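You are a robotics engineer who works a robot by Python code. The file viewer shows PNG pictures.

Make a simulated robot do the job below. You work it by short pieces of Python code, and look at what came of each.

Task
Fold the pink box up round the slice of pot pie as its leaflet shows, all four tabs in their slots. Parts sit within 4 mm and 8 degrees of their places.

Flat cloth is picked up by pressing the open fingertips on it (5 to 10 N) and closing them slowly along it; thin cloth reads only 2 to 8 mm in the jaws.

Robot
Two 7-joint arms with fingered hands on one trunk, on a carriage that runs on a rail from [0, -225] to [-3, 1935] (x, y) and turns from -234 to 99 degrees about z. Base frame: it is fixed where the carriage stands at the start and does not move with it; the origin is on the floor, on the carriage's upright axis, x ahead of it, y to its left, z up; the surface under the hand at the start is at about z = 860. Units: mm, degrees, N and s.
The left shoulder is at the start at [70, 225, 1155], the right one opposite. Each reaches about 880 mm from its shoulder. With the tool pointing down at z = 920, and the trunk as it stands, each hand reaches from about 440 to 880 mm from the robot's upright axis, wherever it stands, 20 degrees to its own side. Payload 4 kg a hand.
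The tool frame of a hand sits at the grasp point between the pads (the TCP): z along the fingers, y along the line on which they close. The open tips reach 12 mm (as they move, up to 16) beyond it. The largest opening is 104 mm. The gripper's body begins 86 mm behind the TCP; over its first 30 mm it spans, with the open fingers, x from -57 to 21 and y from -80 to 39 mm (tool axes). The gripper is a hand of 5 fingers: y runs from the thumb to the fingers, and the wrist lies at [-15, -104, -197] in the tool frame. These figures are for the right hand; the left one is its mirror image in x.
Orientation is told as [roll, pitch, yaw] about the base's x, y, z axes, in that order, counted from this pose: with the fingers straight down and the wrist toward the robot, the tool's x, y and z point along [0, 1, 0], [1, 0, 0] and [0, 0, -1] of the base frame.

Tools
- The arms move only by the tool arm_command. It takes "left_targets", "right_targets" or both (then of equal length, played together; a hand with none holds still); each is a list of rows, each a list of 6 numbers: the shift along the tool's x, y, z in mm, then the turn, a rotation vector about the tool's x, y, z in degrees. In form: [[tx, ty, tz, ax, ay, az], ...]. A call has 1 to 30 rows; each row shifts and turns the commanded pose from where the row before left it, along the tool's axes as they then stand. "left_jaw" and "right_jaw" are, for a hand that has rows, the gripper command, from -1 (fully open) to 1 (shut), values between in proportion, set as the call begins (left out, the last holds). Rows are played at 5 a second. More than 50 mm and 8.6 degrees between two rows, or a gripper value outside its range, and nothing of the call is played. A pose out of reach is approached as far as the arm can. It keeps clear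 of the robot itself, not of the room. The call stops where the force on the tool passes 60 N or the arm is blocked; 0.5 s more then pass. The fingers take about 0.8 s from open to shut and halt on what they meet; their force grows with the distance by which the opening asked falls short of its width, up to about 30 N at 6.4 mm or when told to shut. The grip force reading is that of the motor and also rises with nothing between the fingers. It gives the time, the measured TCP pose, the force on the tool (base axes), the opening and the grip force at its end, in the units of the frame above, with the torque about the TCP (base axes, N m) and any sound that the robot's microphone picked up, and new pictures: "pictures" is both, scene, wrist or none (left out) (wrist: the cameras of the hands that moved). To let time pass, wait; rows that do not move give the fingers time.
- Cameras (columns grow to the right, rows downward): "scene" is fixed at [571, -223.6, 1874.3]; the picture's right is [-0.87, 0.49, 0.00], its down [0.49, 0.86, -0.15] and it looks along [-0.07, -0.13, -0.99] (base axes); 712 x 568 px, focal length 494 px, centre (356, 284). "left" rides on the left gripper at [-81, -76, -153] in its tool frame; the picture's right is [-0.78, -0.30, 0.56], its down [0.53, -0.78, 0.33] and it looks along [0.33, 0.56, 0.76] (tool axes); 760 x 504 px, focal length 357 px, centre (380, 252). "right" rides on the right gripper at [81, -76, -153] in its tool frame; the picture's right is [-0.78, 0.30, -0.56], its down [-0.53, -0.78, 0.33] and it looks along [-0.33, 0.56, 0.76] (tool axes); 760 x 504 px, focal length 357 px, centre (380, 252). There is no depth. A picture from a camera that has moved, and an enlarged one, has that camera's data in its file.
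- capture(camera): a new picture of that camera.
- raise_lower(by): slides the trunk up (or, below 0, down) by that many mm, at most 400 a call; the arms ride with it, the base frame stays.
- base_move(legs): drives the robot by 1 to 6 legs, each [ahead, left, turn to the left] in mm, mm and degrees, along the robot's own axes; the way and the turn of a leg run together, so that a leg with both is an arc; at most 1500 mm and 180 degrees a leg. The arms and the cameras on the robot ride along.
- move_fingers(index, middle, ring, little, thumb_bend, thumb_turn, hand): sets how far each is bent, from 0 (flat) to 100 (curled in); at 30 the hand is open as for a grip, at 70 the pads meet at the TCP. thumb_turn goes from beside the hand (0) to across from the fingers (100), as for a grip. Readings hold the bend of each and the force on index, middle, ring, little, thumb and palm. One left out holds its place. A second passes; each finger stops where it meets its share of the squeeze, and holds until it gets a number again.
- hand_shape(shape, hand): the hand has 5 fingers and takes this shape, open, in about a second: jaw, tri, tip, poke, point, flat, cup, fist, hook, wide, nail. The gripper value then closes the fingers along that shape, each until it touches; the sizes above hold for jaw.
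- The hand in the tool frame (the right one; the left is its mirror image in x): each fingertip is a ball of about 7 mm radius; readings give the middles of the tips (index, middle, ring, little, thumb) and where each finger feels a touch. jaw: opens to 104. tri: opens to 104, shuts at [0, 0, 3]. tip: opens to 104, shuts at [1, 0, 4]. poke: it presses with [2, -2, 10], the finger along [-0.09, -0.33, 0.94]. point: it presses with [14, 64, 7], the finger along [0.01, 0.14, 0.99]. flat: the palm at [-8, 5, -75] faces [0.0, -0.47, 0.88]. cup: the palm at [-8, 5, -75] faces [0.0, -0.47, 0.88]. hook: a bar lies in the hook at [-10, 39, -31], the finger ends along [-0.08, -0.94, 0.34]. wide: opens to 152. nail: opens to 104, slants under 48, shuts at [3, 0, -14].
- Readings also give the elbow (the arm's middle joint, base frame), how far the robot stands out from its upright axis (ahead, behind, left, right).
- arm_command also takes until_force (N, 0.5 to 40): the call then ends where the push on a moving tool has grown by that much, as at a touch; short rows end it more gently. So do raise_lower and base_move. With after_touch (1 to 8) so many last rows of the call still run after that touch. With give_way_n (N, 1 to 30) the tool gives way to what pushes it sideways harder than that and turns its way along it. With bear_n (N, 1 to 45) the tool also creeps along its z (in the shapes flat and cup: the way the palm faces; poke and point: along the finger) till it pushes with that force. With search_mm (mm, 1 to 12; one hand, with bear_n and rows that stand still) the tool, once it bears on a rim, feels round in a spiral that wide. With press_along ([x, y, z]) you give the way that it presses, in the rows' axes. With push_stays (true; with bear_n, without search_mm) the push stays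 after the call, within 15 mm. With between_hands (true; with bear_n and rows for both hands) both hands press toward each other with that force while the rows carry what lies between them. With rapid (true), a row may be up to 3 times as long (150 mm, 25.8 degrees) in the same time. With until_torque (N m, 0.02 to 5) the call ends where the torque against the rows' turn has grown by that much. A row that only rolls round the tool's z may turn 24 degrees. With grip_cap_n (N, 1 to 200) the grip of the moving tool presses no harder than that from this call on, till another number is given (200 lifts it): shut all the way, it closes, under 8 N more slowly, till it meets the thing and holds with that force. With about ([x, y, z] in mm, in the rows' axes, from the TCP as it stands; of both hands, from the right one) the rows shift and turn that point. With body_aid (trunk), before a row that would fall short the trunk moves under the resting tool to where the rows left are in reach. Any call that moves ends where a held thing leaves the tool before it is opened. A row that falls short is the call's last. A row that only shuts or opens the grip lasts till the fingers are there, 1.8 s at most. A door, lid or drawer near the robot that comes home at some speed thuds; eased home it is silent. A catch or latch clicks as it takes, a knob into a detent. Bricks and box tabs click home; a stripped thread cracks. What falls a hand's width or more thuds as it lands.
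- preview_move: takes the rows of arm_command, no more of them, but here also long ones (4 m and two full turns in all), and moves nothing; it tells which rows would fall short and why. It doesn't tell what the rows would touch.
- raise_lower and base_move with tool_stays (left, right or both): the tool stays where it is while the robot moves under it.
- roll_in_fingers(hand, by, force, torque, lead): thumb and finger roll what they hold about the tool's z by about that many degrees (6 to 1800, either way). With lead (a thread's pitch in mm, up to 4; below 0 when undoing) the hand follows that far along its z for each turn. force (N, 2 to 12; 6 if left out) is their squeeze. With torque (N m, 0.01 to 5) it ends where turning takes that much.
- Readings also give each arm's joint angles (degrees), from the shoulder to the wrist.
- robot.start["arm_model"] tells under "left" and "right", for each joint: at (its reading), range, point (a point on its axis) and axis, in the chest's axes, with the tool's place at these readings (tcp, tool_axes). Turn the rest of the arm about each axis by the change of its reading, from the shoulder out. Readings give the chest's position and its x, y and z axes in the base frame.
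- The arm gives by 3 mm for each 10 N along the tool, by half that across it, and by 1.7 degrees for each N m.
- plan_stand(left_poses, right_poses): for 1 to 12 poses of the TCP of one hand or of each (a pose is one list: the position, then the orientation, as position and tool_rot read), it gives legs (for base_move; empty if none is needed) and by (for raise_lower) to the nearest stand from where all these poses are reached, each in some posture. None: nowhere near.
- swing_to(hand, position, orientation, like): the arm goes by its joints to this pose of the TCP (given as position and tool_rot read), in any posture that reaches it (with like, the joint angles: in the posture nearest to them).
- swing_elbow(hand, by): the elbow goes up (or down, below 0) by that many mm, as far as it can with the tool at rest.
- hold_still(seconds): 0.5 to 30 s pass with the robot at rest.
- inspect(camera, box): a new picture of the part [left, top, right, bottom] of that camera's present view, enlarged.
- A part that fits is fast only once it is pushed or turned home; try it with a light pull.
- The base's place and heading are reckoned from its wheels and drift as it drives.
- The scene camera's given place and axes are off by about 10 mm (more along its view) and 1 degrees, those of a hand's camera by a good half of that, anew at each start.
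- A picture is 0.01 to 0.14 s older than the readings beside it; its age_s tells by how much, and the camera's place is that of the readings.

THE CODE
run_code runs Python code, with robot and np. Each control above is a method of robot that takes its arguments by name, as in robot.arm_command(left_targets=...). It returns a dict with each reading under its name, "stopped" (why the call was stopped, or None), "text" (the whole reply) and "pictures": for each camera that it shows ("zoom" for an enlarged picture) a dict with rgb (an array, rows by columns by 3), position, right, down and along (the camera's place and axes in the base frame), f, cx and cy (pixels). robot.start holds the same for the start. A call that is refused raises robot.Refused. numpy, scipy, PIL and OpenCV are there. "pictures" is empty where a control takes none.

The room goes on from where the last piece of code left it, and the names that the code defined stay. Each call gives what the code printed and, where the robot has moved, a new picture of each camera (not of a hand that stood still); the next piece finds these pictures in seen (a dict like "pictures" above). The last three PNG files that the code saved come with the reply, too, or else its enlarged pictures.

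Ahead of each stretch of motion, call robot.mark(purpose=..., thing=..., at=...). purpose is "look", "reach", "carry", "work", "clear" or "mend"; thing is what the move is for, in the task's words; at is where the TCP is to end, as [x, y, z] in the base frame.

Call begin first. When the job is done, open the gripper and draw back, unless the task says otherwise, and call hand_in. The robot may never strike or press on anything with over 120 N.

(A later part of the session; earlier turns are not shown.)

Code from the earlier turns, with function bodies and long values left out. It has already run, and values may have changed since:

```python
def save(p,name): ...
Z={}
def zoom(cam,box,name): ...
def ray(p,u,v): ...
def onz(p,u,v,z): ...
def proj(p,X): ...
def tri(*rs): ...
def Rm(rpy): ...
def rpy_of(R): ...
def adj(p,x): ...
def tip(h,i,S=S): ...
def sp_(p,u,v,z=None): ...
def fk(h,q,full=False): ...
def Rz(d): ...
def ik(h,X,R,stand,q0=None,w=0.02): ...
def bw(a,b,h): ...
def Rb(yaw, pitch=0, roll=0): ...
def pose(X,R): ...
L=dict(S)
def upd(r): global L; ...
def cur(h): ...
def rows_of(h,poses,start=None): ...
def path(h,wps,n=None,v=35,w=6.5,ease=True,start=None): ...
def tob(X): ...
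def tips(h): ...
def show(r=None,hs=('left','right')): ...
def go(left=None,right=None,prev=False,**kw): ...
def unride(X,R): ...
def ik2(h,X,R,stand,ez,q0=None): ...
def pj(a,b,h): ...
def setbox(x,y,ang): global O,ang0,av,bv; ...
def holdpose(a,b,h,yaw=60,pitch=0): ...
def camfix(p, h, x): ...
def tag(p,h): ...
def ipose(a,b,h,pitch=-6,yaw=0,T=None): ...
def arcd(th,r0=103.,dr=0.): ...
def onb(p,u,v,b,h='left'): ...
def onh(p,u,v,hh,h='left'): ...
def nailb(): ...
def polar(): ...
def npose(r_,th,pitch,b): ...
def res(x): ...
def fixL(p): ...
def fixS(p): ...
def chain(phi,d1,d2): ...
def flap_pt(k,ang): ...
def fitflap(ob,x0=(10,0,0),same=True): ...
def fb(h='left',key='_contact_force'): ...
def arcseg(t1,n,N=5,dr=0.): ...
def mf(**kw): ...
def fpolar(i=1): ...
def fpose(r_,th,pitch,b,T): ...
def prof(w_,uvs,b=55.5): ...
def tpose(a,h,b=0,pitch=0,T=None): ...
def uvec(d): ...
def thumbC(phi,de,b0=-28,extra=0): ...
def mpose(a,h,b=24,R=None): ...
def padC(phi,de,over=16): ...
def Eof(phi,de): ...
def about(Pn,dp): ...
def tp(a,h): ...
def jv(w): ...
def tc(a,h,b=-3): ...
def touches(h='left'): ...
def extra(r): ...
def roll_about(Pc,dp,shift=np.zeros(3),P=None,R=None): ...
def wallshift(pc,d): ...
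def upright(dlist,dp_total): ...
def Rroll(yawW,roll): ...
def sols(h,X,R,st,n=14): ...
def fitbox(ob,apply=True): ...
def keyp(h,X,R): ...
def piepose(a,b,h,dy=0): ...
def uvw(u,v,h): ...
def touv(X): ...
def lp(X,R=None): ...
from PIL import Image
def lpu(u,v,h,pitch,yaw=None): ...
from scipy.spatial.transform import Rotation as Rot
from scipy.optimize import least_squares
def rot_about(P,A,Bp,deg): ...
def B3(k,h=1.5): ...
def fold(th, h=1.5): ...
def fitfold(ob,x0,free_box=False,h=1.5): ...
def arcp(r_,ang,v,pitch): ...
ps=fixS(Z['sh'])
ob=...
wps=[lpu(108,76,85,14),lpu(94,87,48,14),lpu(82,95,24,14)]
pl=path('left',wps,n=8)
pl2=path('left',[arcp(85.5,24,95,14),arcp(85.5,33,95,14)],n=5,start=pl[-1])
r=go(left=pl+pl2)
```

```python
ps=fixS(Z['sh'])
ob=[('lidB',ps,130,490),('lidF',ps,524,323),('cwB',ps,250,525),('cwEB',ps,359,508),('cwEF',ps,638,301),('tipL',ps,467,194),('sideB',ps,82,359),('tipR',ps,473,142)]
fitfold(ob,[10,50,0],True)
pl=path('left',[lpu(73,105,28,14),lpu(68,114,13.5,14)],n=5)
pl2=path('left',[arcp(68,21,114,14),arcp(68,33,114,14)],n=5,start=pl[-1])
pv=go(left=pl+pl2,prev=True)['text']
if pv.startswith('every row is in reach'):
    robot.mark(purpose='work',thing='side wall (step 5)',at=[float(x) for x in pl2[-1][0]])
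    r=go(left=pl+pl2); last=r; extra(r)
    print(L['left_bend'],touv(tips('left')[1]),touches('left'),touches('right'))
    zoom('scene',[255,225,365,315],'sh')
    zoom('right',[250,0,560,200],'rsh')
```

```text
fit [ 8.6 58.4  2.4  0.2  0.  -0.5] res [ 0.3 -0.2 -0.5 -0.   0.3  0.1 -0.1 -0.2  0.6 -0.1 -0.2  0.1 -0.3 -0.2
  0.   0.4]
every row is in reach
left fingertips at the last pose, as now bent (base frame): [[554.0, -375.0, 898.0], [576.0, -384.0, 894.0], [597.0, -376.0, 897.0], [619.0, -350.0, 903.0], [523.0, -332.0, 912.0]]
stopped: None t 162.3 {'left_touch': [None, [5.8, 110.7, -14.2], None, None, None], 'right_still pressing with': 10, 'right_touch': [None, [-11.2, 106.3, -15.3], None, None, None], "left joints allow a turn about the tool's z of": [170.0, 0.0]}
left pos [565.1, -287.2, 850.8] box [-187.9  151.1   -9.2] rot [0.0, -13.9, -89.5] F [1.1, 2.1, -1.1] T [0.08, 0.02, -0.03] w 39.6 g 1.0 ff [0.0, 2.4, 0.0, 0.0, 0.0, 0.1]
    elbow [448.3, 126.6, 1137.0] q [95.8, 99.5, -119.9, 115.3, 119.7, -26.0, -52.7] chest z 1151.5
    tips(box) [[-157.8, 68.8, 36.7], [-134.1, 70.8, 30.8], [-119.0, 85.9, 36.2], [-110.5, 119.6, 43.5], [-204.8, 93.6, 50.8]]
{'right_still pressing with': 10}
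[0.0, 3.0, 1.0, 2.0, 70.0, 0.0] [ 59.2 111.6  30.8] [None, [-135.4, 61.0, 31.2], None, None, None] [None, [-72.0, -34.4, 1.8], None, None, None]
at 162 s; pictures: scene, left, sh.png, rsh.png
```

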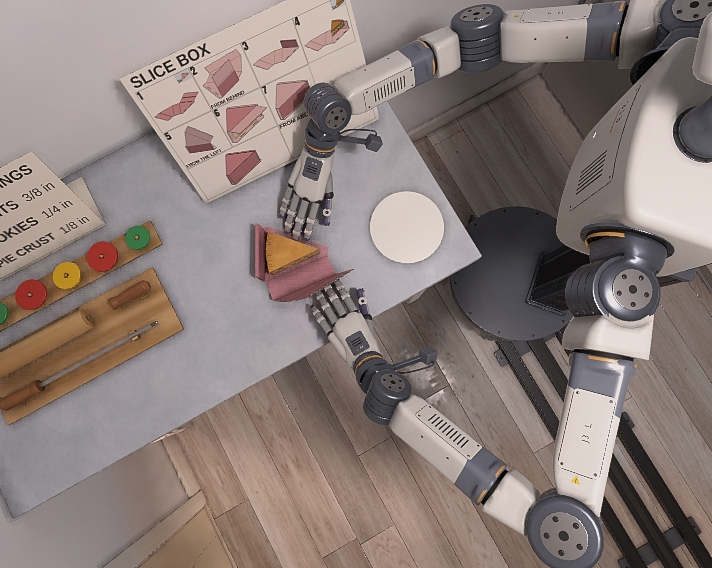

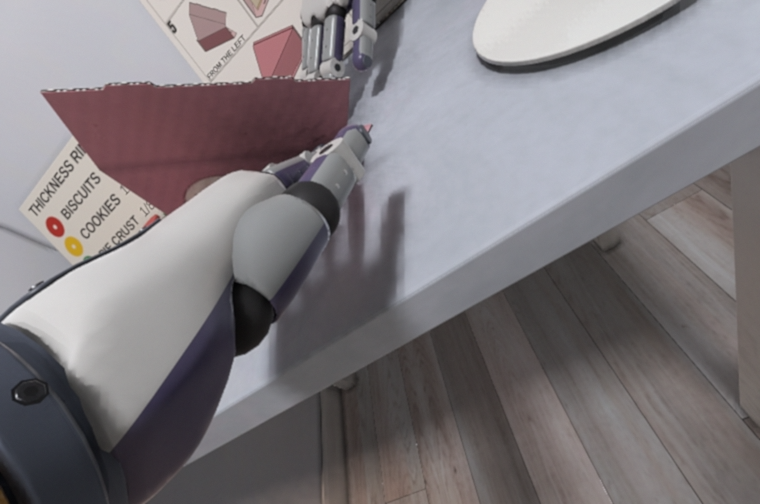

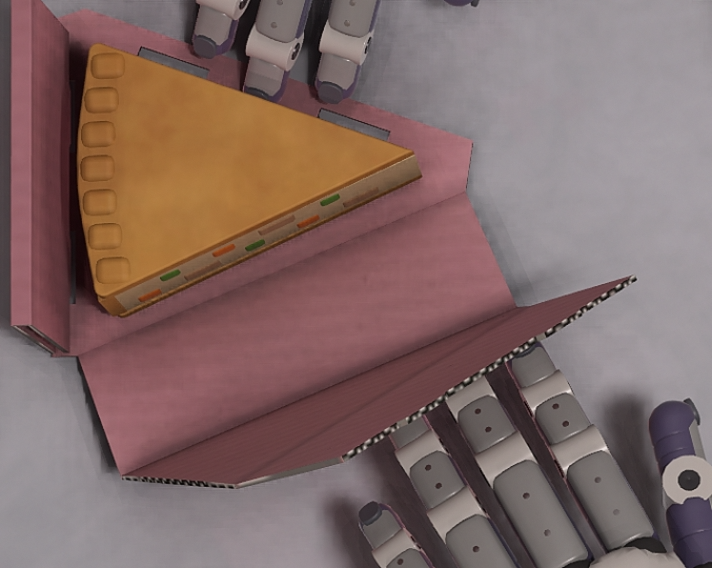

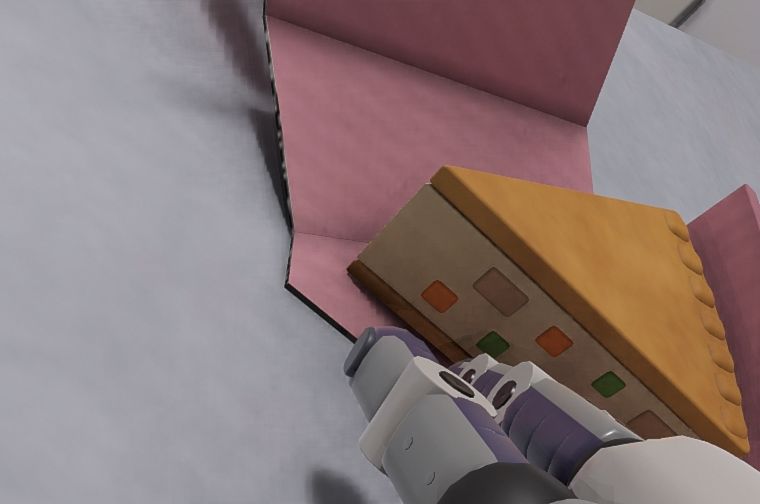

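```python
def model(x,h=1.5):
    P=fold(x[:3],h)
    P['bwTR']=np.array([-7.6,-55.2,51.]);P['bwTL']=np.array([-7.6,55.2,51.]);P['bwTRo']=np.array([-1.4,-55.2,51.]);P['bwTLo']=np.array([-1.4,55.2,51.])
    P['hingeL']=B3('hingeL');P['hingeR']=B3('hingeR')
    o={}
    for k,X in P.items():
        X=rot_about(X,B3('baseC',0),B3('tipR',0),-x[6])
        c=np.array([-60,0,0]); X=c+Rot.from_euler('z',x[5],degrees=True).apply(X-c)+np.array([x[3],x[4],0])
        o[k]=X
    return o
def fit7(ob,x0,fix=(),off=None,h=1.5):
    x0=np.array(x0,float); idx=[i for i in range(7) if i not in fix]
    def res(y):
        x=x0.copy(); x[idx]=y[:len(idx)]; P=model(x,h); o=[]
        for k,p,u,v in ob:
            W=bw(*P[k]); d=np.linalg.norm(W-p['position'])
            e=(np.array(proj(p,W))-[u,v])*d/p['f']
            if off is not None and p is off: e=e+y[-2:]
            o+=list(e)
        return np.array(o)
    s=least_squares(res,list(x0[idx])+([0,0] if off is not None else []))
    x=x0.copy(); x[idx]=s.x[:len(idx)]
    print('th1,th2,th3,dx,dy,rot,tilt',np.round(x,1),'off',np.round(s.x[len(idx):],1),'res',np.round(s.fun,1))
    return x
print(model([0,0,0,0,0,0,5])['sideB'])
ps=fixS(Z['sh']); pr_=Z['rsh']
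ob=[('lidB',ps,121,475),('lidF',ps,517,307),('cwB',ps,238,487),('cwEB',ps,344,459),('cwEF',ps,634,276),('tipL',ps,467,193),('sideB',ps,79,357),('tipR',ps,473,142),
    ('lidF',pr_,267,16),('lidB',pr_,587,125),('tipL',pr_,294,233),('tipR',pr_,289,286)]
x=fit7(ob,[20,55,3,0,0,0,1],off=pr_)
```

```text
[-8.9 55.8 11.3]
th1,th2,th3,dx,dy,rot,tilt [21.1 48.8  1.7  0.7  0.2 -0.2  1.5] off [ 1.2 -0. ] res [-0.   0.4  0.1 -0.2  0.  -0.2  0.7 -0.1  0.3 -0.4 -0.6 -0.   0.1  0.5
 -0.5  0.1  0.1 -0.   0.4  1.2 -0.1 -0.3 -0.4 -0.9]
at 162 s; pictures: none, as the robot has not moved
```

```python
pl=path('left',[arcp(66.5,43,110,14),arcp(66,55,104,14),arcp(66,68,98,14)],n=7)
pv=go(left=pl,prev=True)['text']
if pv.startswith('every row is in reach'):
    robot.mark(purpose='work',thing='side wall (step 5)',at=[float(x) for x in pl[-1][0]])
    r=go(left=pl); last=r; extra(r)
    print(L['left_bend'],touv(tips('left')[1]),touches('left'),touches('right'))
    zoom('scene',[255,215,365,305],'sh')
    zoom('right',[250,0,560,200],'rsh')
```

```text
every row is in reach
left fingertips at the last pose, as now bent (base frame): [[565.0, -407.0, 924.0], [587.0, -416.0, 918.0], [608.0, -408.0, 924.0], [631.0, -382.0, 930.0], [534.0, -364.0, 938.0]]
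stopped: None t 164.1 {'left_touch': [None, [6.2, 112.9, -16.8], None, None, None], 'right_still pressing with': 10, 'right_touch': [None, [-11.2, 106.4, -15.3], None, None, None], "left joints allow a turn about the tool's z of": [170.0, 0.0]}
left pos [573.7, -320.6, 879.3] box [-165.3  125.    19.3] rot [0.1, -14.2, -89.0] F [-0.5, 2.1, -0.2] T [-0.12, 0.02, 0.04] w 39.6 g 0.9 ff [0.0, 1.7, 0.0, 0.0, 0.0, 0.1]
    elbow [467.2, 111.5, 1140.0] q [95.6, 95.2, -114.8, 114.7, 114.5, -27.2, -42.3] chest z 1151.5
    tips(box) [[-134.6, 43.3, 65.7], [-110.1, 43.8, 62.2], [-96.0, 60.7, 65.2], [-87.8, 94.5, 72.4], [-181.9, 67.7, 79.5]]
{'right_still pressing with': 10}
[0.0, 1.0, 1.0, 2.0, 70.0, 0.0] [25.2 99.  62.2] [None, [-111.1, 34.5, 63.3], None, None, None] [None, [-72.0, -34.3, 1.7], None, None, None]
at 164 s; pictures: scene, left, sh.png, rsh.png
```

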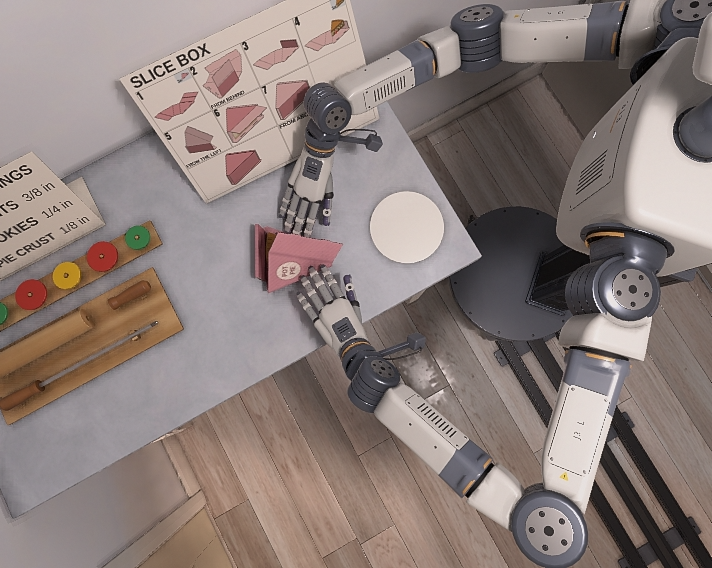

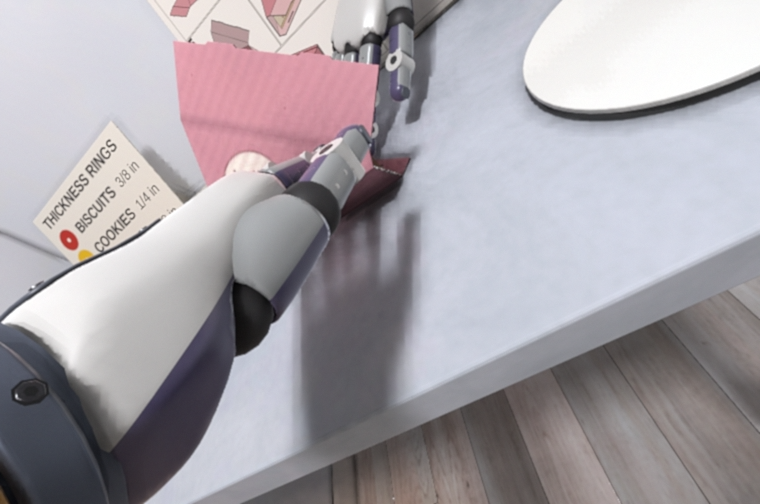

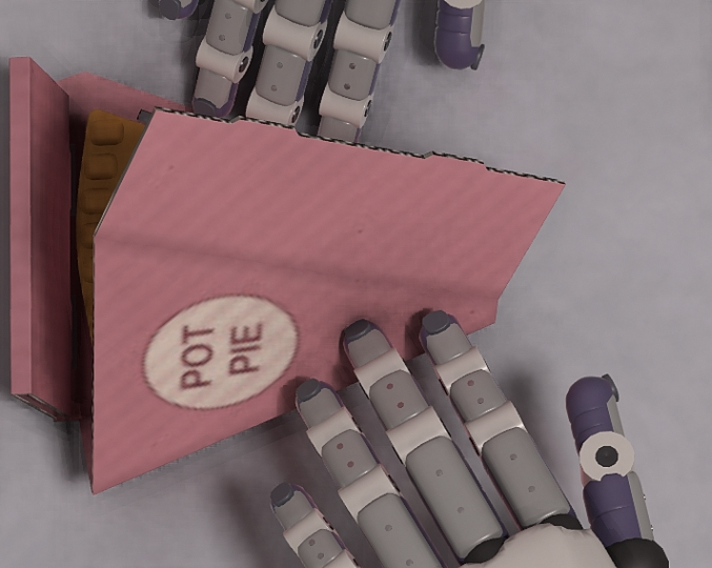

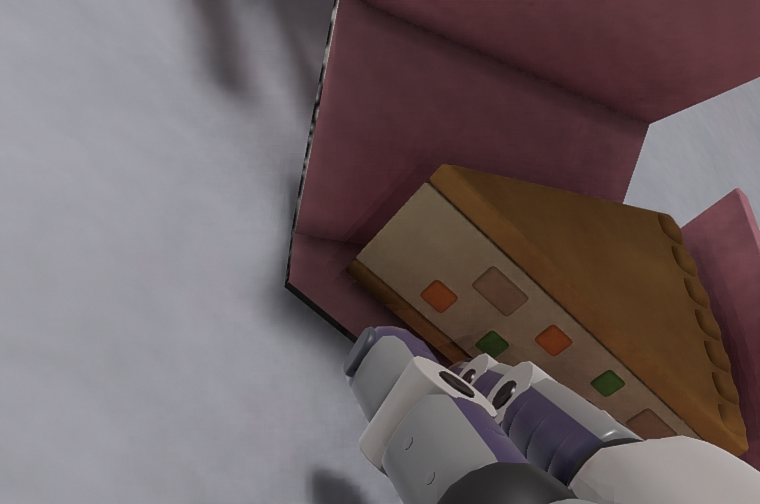

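```python
ps=fixS(Z['sh']); pr_=Z['rsh']
ob=[('lidB',ps,93,493),('lidF',ps,495,324),('cwB',ps,96,235),('cwEB',ps,156,110),('cwEF',ps,565,183),('cwF',ps,497,301),
    ('lidB',pr_,649,124),('tipL',pr_,294,233),('tipR',pr_,289,286)]
x=fit7(ob,[55,60,3,0.2,0.1,-0.4,0],fix=(3,4,5,6),off=pr_,h=0.75)
x=fit7(ob,[55,60,3,0.2,0.1,-0.4,0],fix=(6,),off=pr_,h=0.75)
print(touv(bw(*touches('left')[1])))
```

```text
th1,th2,th3,dx,dy,rot,tilt [50.8 70.3  0.6  0.2  0.1 -0.4  0. ] off [ 2.5 -0. ] res [ 0.5  0.2  0.5 -0.9  0.2  0.3  1.  -0.8  0.4  0.2  0.5 -0.4 -0.1  0.9
  0.1  0.  -0.  -0.9]
th1,th2,th3,dx,dy,rot,tilt [51.2 70.1  0.1  0.6  0.7 -0.2  0. ] off [2.1 0.2] res [ 0.2  0.7  0.1 -0.8 -0.4  0.5  0.4 -0.5 -0.1  0.4 -0.  -0.3 -0.1  0.7
  0.1  0.1  0.  -0.8]
[ 16.9 103.4  63.3]
at 164 s; pictures: none, as the robot has not moved
```

```python
pl=path('left',[arcp(66,52,102,14),arcp(64,38,106,14),arcp(62,26,110,14)],n=6)
pv=go(left=pl,prev=True)['text']
if pv.startswith('every row is in reach'):
    robot.mark(purpose='work',thing='side wall (step 5)',at=[float(x) for x in pl[-1][0]])
    r=go(left=pl); last=r; extra(r)
    print(L['left_bend'],touv(tips('left')[1]),touches('left'),touches('right'))
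    zoom('scene',[255,225,365,315],'sh')
    zoom('right',[250,0,560,200],'rsh')
```

```text
every row is in reach
left fingertips at the last pose, as now bent (base frame): [[558.0, -374.0, 888.0], [580.0, -384.0, 884.0], [601.0, -375.0, 887.0], [624.0, -349.0, 893.0], [527.0, -331.0, 902.0]]
stopped: None t 165.8 {'right_still pressing with': 10, 'right_touch': [None, [-10.2, 105.7, -14.8], None, None, None], "left joints allow a turn about the tool's z of": [170.0, 0.0]}
left pos [567.1, -284.4, 842.5] box [-187.3  154.5  -17.5] rot [0.0, -14.0, -89.1] F [-0.1, -0.5, 0.0] T [-0.01, -0.01, 0.02] w 39.6 g 0.0 ff [0.0, 0.0, 0.1, 0.0, 0.1, 0.0]
    elbow [450.4, 127.1, 1139.6] q [93.8, 98.9, -119.8, 114.4, 122.3, -24.2, -55.6] chest z 1151.5
    tips(box) [[-156.7, 72.5, 28.6], [-132.2, 72.3, 27.4], [-118.1, 89.9, 28.0], [-109.8, 123.6, 35.3], [-203.9, 97.0, 42.6]]
{'right_still pressing with': 10}
[0.0, 0.0, 1.0, 2.0, 70.0, 0.0] [ 59.8 109.2  27.4] [] [None, [-72.9, -34.4, 1.3], None, None, None]
at 166 s; pictures: scene, left, sh.png, rsh.png
```

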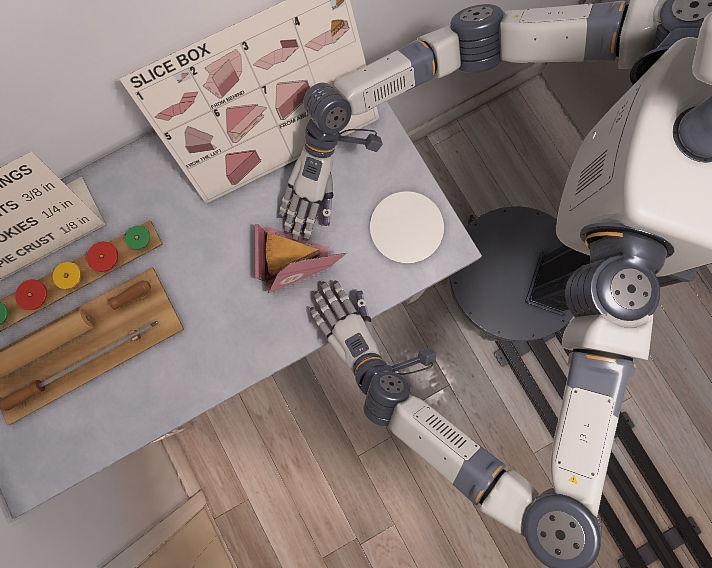

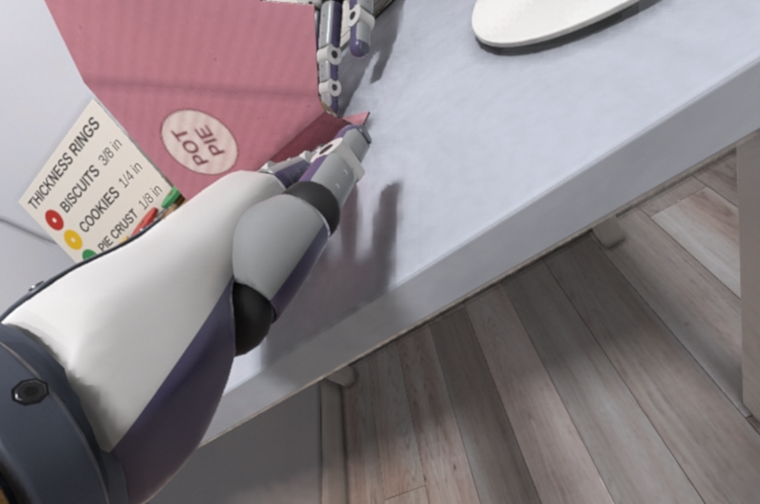

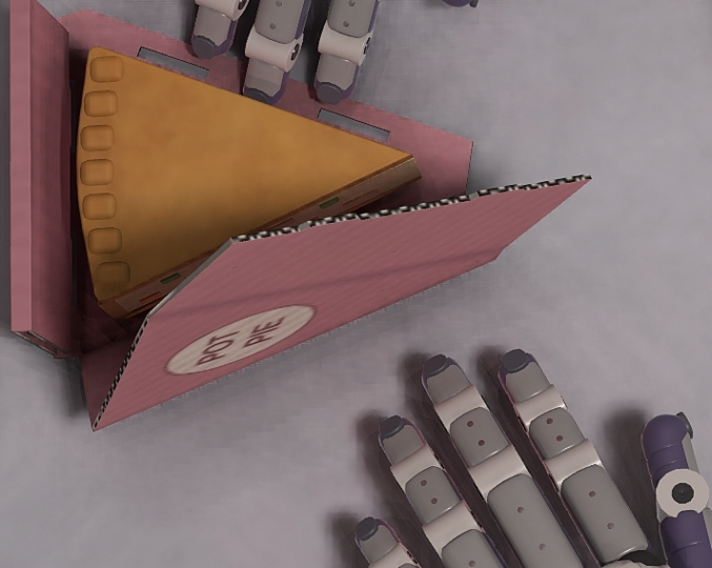

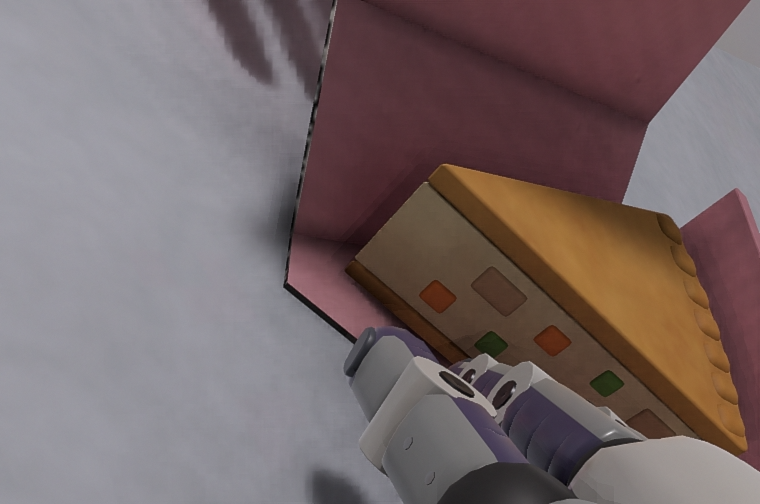

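```python
ps=fixS(Z['sh']); pr_=Z['rsh']
ob=[('lidB',ps,94,430),('lidF',ps,495,261),('cwB',ps,146,318),('cwEB',ps,232,239),('cwEF',ps,591,177),
    ('lidB',pr_,648,124),('tipL',pr_,292,233),('tipR',pr_,287,286)]
x=fit7(ob,[55,60,3,0.2,0.1,-0.4,0],fix=(3,4,5,6),off=pr_,h=0.75)
pl=path('left',[lpu(45,108,24,14),arcp(44.5,42,106,14),arcp(44.5,55,100,14),arcp(44.5,68,94,14),arcp(44.5,79,91,14)],n=11)
print(go(left=pl,prev=True)['text'][:30])
```

```text
th1,th2,th3,dx,dy,rot,tilt [50.6 41.9  1.4  0.2  0.1 -0.4  0. ] off [ 2.4 -0.1] res [ 0.2  0.2  0.6 -0.8  1.4 -0.6  1.2 -0.4  0.3 -0.3 -0.3  0.8  0.2  0.
  0.1 -0.9]
every row is in reach
left fingertips at the last pose, as now bent (base frame): [[572.0, -426.0, 905.0], [594.0, -437.0, 903.0], [615.0, -427.0, 904.0], [638.0, -402.0, 910.0], [541.0, -383.0, 919.0]]
every row is in reach
left fin
at 166 s; pictures: scene
```

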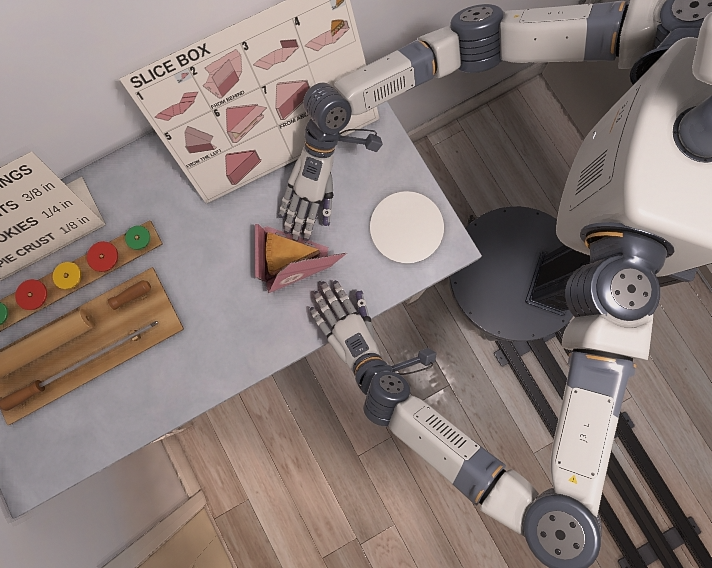

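```python
robot.mark(purpose='work',thing='side wall (step 5)',at=[float(x) for x in pl[-1][0]])
pl=path('left',[lpu(45,107,25,14),arcp(44.5,42,103,14),arcp(44.5,55,96,14),arcp(44.5,68,92,14),arcp(44,78,91,14)],n=11)
r=go(left=pl); last=r; extra(r)
print(L['left_bend'],touv(tips('left')[1]),touches('left'),touches('right'))
zoom('scene',[245,205,365,301],'sh')
zoom('right',[250,0,620,245],'rsh')
```

```text
stopped: None t 168.5 {'left_touch': [None, [5.3, 109.2, -12.7], None, None, None], 'right_still pressing with': 10, 'right_touch': [None, [-10.8, 106.4, -15.6], None, None, None], "left joints allow a turn about the tool's z of": [170.0, 0.0]}
left pos [582.5, -337.1, 857.6] box [-150.   114.2   -2.4] rot [0.1, -13.9, -89.6] F [-0.1, 3.0, -1.2] T [0.01, -0.01, -0.02] w 39.6 g 1.9 ff [0.0, 3.3, 0.1, 0.0, 0.1, 0.1]
    elbow [482.7, 88.1, 1144.4] q [93.7, 90.1, -116.5, 111.2, 117.5, -23.6, -45.2] chest z 1151.5
    tips(box) [[-120.3, 29.9, 45.3], [-97.6, 34.0, 36.6], [-81.3, 48.9, 43.0], [-72.8, 82.6, 50.4], [-167.1, 56.7, 57.5]]
{'right_still pressing with': 10}
[0.0, 3.0, 1.0, 2.0, 70.0, 0.0] [11.6 91.  36.6] [None, [-98.7, 24.8, 36.2], None, None, None] [None, [-72.2, -34.0, 2.1], None, None, None]
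at 169 s; pictures: scene, left, sh.png, rsh.png
```

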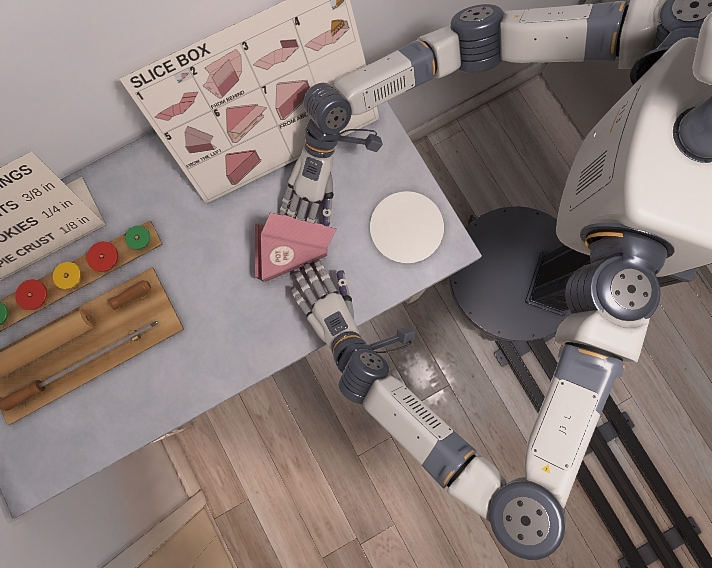

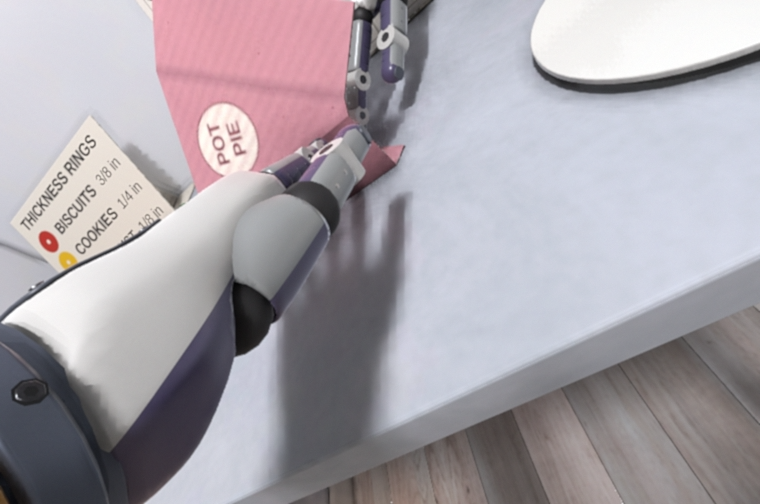

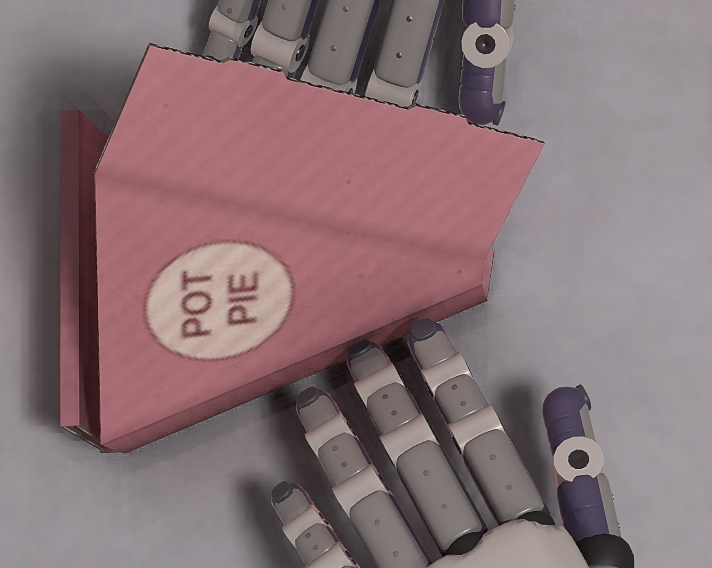

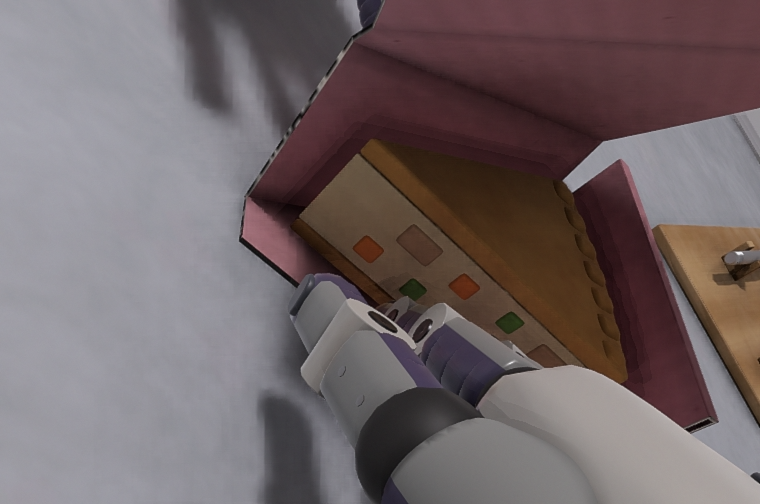

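```python
ps=fixS(Z['sh']); pr_=Z['rsh']
ob=[('lidB',ps,103,452),('lidF',ps,486,284),('cwB',ps,96,172),('cwEB',ps,149,44),('cwEF',ps,545,143),('cwF',ps,486,259),('tipL',ps,488,300),('tipR',ps,494,253),('bwTRo',ps,61,110),('bwTR',ps,79,110),('bwTLo',ps,60,426),
    ('lidB',pr_,602,141),('lidF',pr_,354,38),('tipL',pr_,247,197),('tipR',pr_,242,240),('bwTL',pr_,619,160),('bwTR',pr_,711,420)]
x=fit7(ob,[85,45,3,0.2,0.1,-0.4,0],fix=(6,),off=pr_,h=0.75)
print(touv(bw(*touches('left')[1])))
```

```text
th1,th2,th3,dx,dy,rot,tilt [81.1 47.1  0.1  2.3 -2.1 -0.7  0. ] off [ 3.1 -0.8] res [-0.6 -1.4 -1.5  1.1 -1.   0.6 -0.4 -0.3 -1.   1.  -1.3  1.9 -1.7 -1.5
 -1.6 -1.7  3.3 -0.2  3.3 -0.4  4.1 -0.6 -0.6  0.3  0.1  0.5  2.4  1.1
  2.4  0.5 -1.8 -0.3 -2.4 -2.1]
[ 3.4 95.3 36.2]
at 169 s; pictures: none, as the robot has not moved
```

```python
ob=[('lidB',ps,103,452),('lidF',ps,486,284),('cwB',ps,96,172),('cwEB',ps,149,44),('cwEF',ps,545,143),('cwF',ps,486,259),('tipL',ps,488,300),('tipR',ps,494,253),
    ('lidB',pr_,602,141),('lidF',pr_,354,38),('tipL',pr_,247,197),('tipR',pr_,242,240)]
x=fit7(ob,[85,45,3,0.2,0.1,-0.4,0],fix=(6,),off=pr_,h=0.75)
for nm,a,b in [('bwTR',(79,110),(711,420)),('bwTL',(79,427),(619,160)),('bwTRo',(61,110),(717,419)),('lidB',(103,452),(602,141)),('tipL',(488,300),(247,197)),('tipR',(494,253),(242,240))]:
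    t=tri(ray(ps,*a),ray(pr_,*b))
    X=t[0] if isinstance(t,tuple) else t
    print(nm,np.round(tob(X),1),t[1] if isinstance(t,tuple) else '', np.round(tob(onz(ps,*a,911)),1))
zoom('scene',[248,215,288,295],'bw')
zoom('right',[500,40,620,220],'rbw')
```

```text
th1,th2,th3,dx,dy,rot,tilt [84.2 44.4 -1.4  0.4  0.2 -0.2  0. ] off [3.3 0.1] res [ 0.9 -1.2 -0.5  0.1 -0.3  0.2  0.2 -0.3 -0.1  0.3 -0.3  0.8  0.3 -0.
  0.3 -0.3 -1.2 -0.2 -0.3  1.1  0.6 -0.2  0.8 -0.7]
bwTR [ -2.5 -58.3  52.9] [np.float64(1.225130844384772), np.float64(1.225130844384784)] [ -2.8 -57.7  51. ]
bwTL [-0.9 53.5 53.1] [np.float64(0.44263717286374005), np.float64(0.4426371728639261)] [-0.8 53.4 51. ]
bwTRo [  3.  -57.4  53.3] [np.float64(0.09338851084543262), np.float64(0.09338851084552786)] [  3.5 -58.   51. ]
lidB [-7.7 61.5 51.6] [np.float64(1.5540148098519155), np.float64(1.554014809851917)] [-8.8 62.4 51. ]
tipL [-137.8    5.6    2. ] [np.float64(0.9658731114772651), np.float64(0.9658731114773257)] [-141.8   16.2   51. ]
tipR [-140.5  -11.7    1.4] [np.float64(1.0582266258144717), np.float64(1.0582266258145139)] [-144.4   -0.2   51. ]
at 169 s; pictures: bw.png, rbw.png
```

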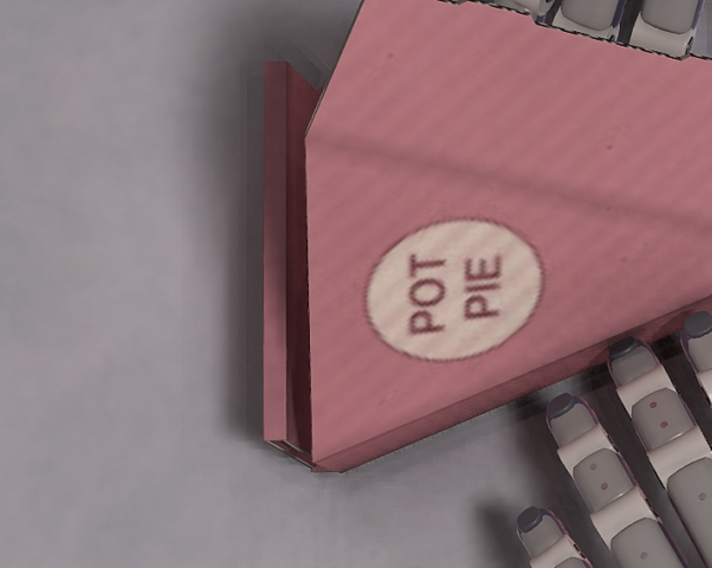

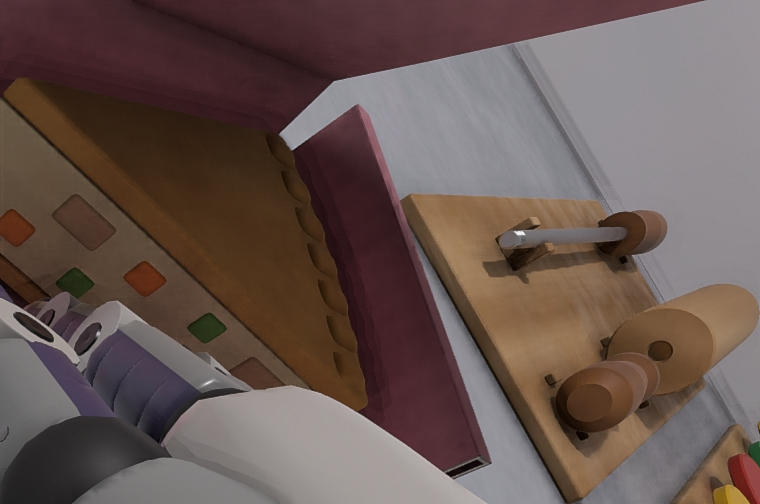

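```python
X,R=cur('left')
dW=uvw(-5.0,0,0)-uvw(0,0,0)
dT=R.T@dW
rows=[list(map(float,np.r_[dT/2,0,0,0]))]*2
r=robot.arm_command(left_targets=rows); upd(r); last=r; extra(r); show(r,('left',))
print(L['left_bend'],touv(tips('left')[1]),touches('left'),touches('right'))
zoom('scene',[245,205,365,301],'sh')
zoom('right',[250,0,620,245],'rsh')
zoom('scene',[248,245,288,295],'bw')
```

```text
{'right_still pressing with': 10}
stopped: None t 169.4 {'left_touch': [None, [5.7, 109.2, -12.7], None, None, None], 'right_still pressing with': 10, 'right_touch': [None, [-11.0, 106.3, -14.5], None, None, None], "left joints allow a turn about the tool's z of": [170.0, 0.0]}
left pos [581.6, -342.1, 858.5] box [-148.6  109.3   -1.5] rot [0.1, -14.0, -89.6] F [0.1, 4.8, -1.8] T [-0.03, -0.03, -0.04] w 38.9 g 1.7 ff [0.1, 3.2, 0.0, 0.1, 0.1, 0.0]
    elbow [487.8, 79.2, 1144.0] q [93.5, 89.4, -116.4, 111.1, 116.9, -23.1, -44.1] chest z 1151.5
    tips(box) [[-118.9, 25.1, 46.3], [-96.2, 29.2, 37.7], [-79.9, 44.1, 44.1], [-71.4, 77.8, 51.4], [-165.7, 51.9, 58.5]]
[0.0, 3.0, 1.0, 2.0, 70.0, 0.0] [ 6.6 91.4 37.7] [None, [-96.9, 20.2, 37.3], None, None, None] [None, [-71.8, -34.4, 0.9], None, None, None]
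at 170 s; pictures: scene, left, sh.png, rsh.png, bw.png
```

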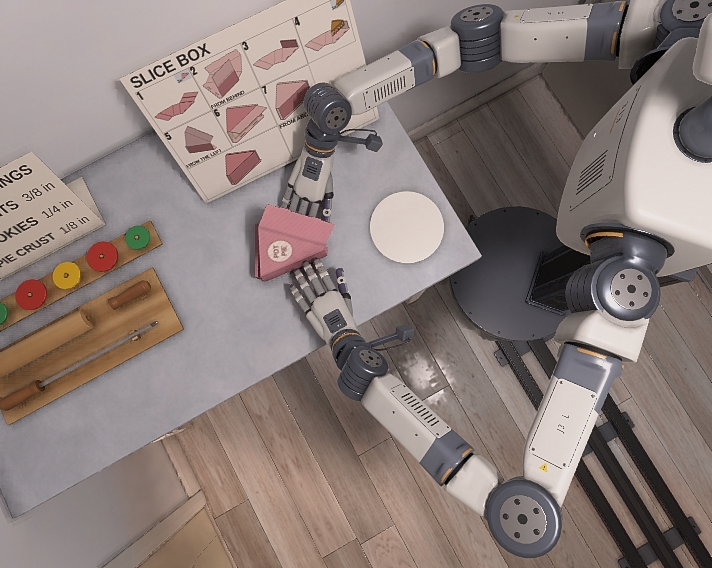

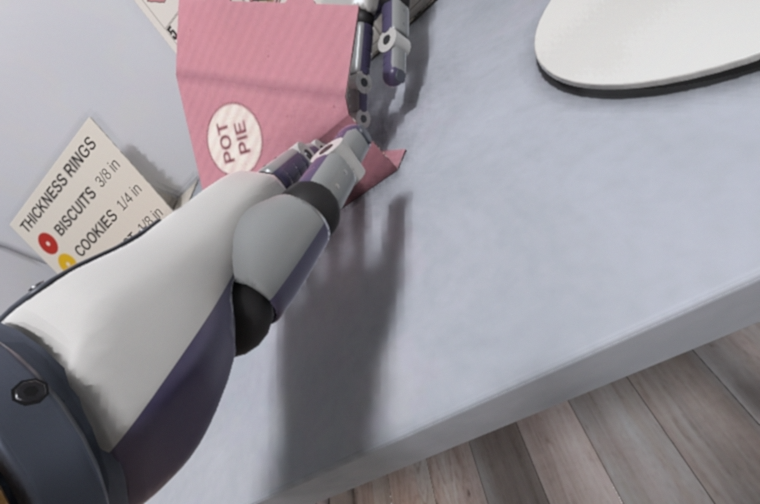

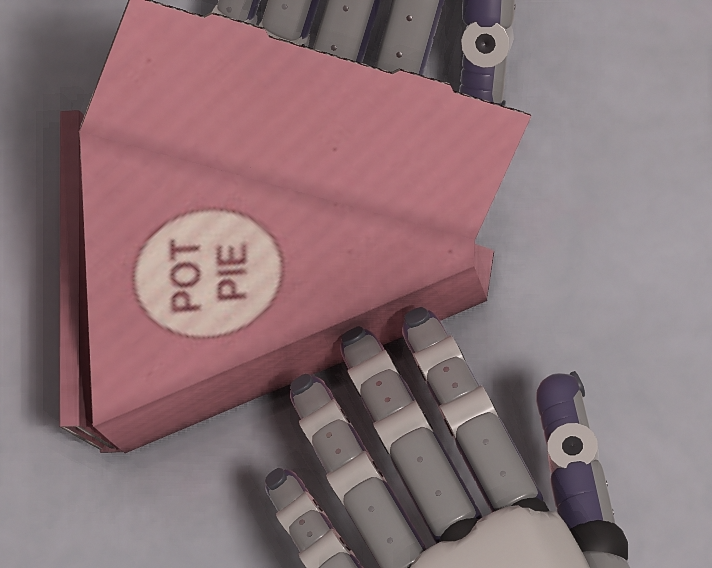

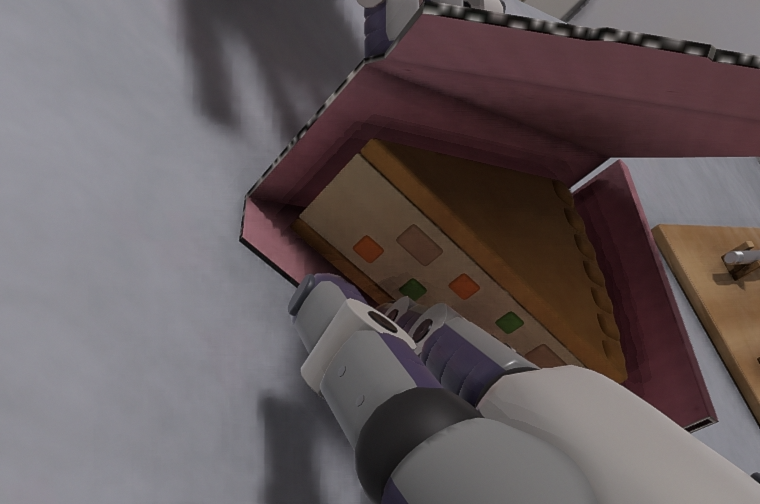

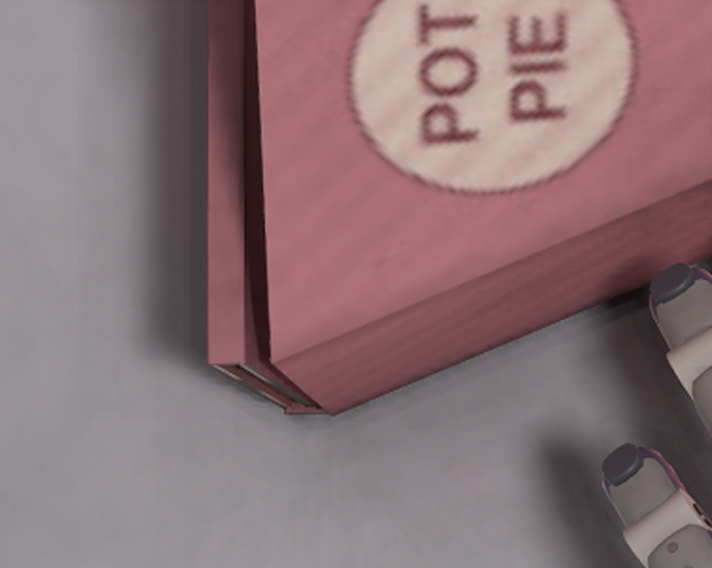

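```python
import cv2
pz=Z['lcorner']
im=pz['rgb'][150:300,150:330]
Image.fromarray(cv2.resize(im,None,fx=5,fy=5,interpolation=cv2.INTER_CUBIC)).save('crop.png')
print(tob(pz['position']))
ps=fixS(Z['sh']); pr_=Z['rsh']
ob=[('lidB',ps,93,425),('lidF',ps,475,267),('cwB',ps,80,128),('cwEF',ps,530,114),('cwF',ps,475,244),('tipL',ps,488,300),('tipR',ps,494,253),('sideB',ps,126,452),
    ('lidB',pr_,610,158),('lidF',pr_,365,61),('tipL',pr_,247,197),('tipR',pr_,242,240),('cwEF',pr_,425,8)]
x=fit7(ob,[90,45,3,0.2,0.1,-0.4,0],fix=(6,),off=pr_,h=0.75)
```

```text
[-321.2  340.2   73.6]
th1,th2,th3,dx,dy,rot,tilt [91.9 44.2 -1.1  1.  -0.8 -0.9  0. ] off [ 2.7 -0.3] res [ 0.5  0.4  0.  -0.2  0.1  0.   0.5  0.9 -0.1 -0.8 -0.3 -0.1 -0.1 -0.3
 -0.3 -0.1 -0.4  0.3 -0.3  0.6  0.6 -0.3  0.6 -0.9 -0.5  0.2]
at 170 s; pictures: crop.png
```

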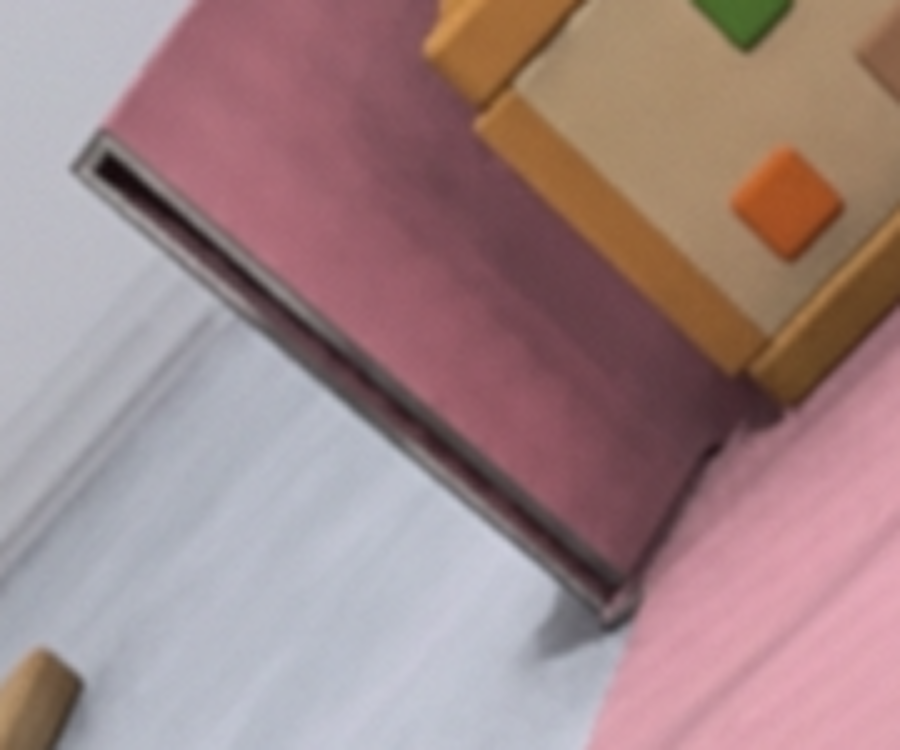

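```python
pl_=fixL(pz)
def cr(x,y): return (150+(x+0.5)/5-0.5,150+(y+0.5)/5-0.5)
def hitb(p,u,v,b):
    o,d=ray(p,u,v); o=tob(o); d=tob(np.array(p['position'])+d)-o
    t=(b-o[1])/d[1]; return o+t*d
for b_ in (55.2,):
  for nm,xy in [('top outer',(72,167)),('top inner',(102,129)),('base outer',(610,630)),('inner base',(627,577))]:
    print(nm,np.round(hitb(pl_,*cr(*xy),b_),1),np.round(hitb(pz,*cr(*xy),b_),1))
# vertical of the slice's corner as a check
for nm,xy in [('slice top',(485,108)),('slice mid',(745,372))]:
    print(nm,np.round(hitb(pl_,*cr(*xy),42.3),1))
```

```text
top outer [-0.3 55.2 50.4] [-3.6 55.2 52.1]
top inner [-5.9 55.2 50.6] [-9.2 55.2 52.4]
base outer [-2.1 55.2 -0. ] [-6.  55.2  2.3]
inner base [-8.5 55.2  2.4] [-12.3  55.2   4.7]
slice top [-24.   42.3  32.2]
slice mid [-22.9  42.3   5.8]
at 170 s; pictures: none, as the robot has not moved
```

```python
ev=np.array([0.931,-0.365]); mv2=np.array([0.365,0.931]); CF=np.array([-139.0,-4.3])
def cwp(t,w,h,pitch,yaw=67):
    ab=CF+t*ev-w*mv2
    return holdpose(ab[0],ab[1],h,yaw,pitch)
def tow(Xw):
    b=tob(Xw); d=b[:2]-CF
    return np.array([d@ev,-d@mv2,b[2]])
print(tow(tips('right')[1]))
Xr,Rr=cur('right')
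up=(Xr+np.array([-1.5,-1.3,15.]),Rb(66,0))
prr=path('right',[up,cwp(50,28,36,2),cwp(18,66,66,5)],n=8)
pll=path('left',[lpu(12,90,52,14),lpu(-2,86,76,12.5),lpu(-30,80,97,11)],n=8)
pv=go(left=pll,right=prr,prev=True)['text']
if pv.startswith('every row is in reach'):
    robot.mark(purpose='reach',thing='lid (step 6)',at=[float(x) for x in pll[-1][0]])
    r=go(left=pll,right=prr); last=r; extra(r)
    r=robot.move_fingers(hand='left',index=48); upd(r); last=r
    print(L['left_bend'],touv(tips('left')[1]),tow(tips('right')[1]),L['left_fingertips'])
    zoom('scene',[245,205,375,309],'sh')
    zoom('right',[250,0,620,245],'rsh')
    zoom('left',[200,60,460,280],'lsh')
```

```text
[74.   3.8  4.8]
every row is in reach
left fingertips at the last pose, as now bent (base frame): [[579.0, -464.0, 960.0], [601.0, -472.0, 951.0], [623.0, -465.0, 958.0], [645.0, -440.0, 966.0], [549.0, -422.0, 976.0]]
right fingertips at the last pose, as now bent (base frame): [[480.0, -495.0, 922.0], [502.0, -506.0, 917.0], [510.0, -527.0, 921.0], [506.0, -561.0, 928.0], [430.0, -501.0, 943.0]]
stopped: None t 172.4 {"left joints allow a turn about the tool's z of": [170.0, -10.0], "right joints allow a turn about the tool's z of": [200.0, -90.0]}
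left pos [589.1, -375.9, 917.5] box [-126.8   82.4   57.5] rot [-0.4, -10.7, -88.8] F [0.9, 0.6, 0.3] T [0.03, 0.0, 0.0] w 38.8 g 0.0 ff [0.1, 0.0, 0.0, 0.0, 0.1, 0.1]
    elbow [500.7, 63.5, 1152.6] q [98.0, 85.1, -109.5, 110.7, 105.7, -33.6, -25.4] chest z 1154.4
    tips(box) [[-95.3, -2.6, 99.5], [-70.2, -1.2, 95.6], [-55.9, 16.1, 97.6], [-47.4, 49.5, 106.2], [-141.2, 22.1, 115.3]]
right pos [415.0, -566.6, 893.1] box [-197.3 -166.    33.1] rot [0.5, -2.6, 40.9] F [0.0, -1.1, -0.3] T [0.01, 0.0, 0.02] w 0.0 g 0.1 ff [0.0, 0.0, 0.1, 0.0, 0.0, 0.0]
    elbow [27.3, -689.5, 1023.6] q [65.6, 14.1, -65.9, 81.6, 84.2, -68.7, -32.2] chest z 1154.4
    tips(box) [[-172.3, -73.8, 63.0], [-146.8, -73.8, 57.9], [-130.5, -88.2, 60.4], [-120.5, -122.0, 68.3], [-212.8, -101.4, 82.7]]
{}
[39.0, 0.0, 1.0, 2.0, 34.0, 5.0] [-31.2  78.   95.6] [18.1 67.4 57.7] [[-6.9, 46.7, 2.4], [11.0, 105.7, -18.9], [31.7, 97.6, -22.6], [54.6, 74.0, -36.0], [-41.2, 56.6, -47.8]]
at 174 s; pictures: scene, right, left, sh.png, rsh.png, lsh.png
```

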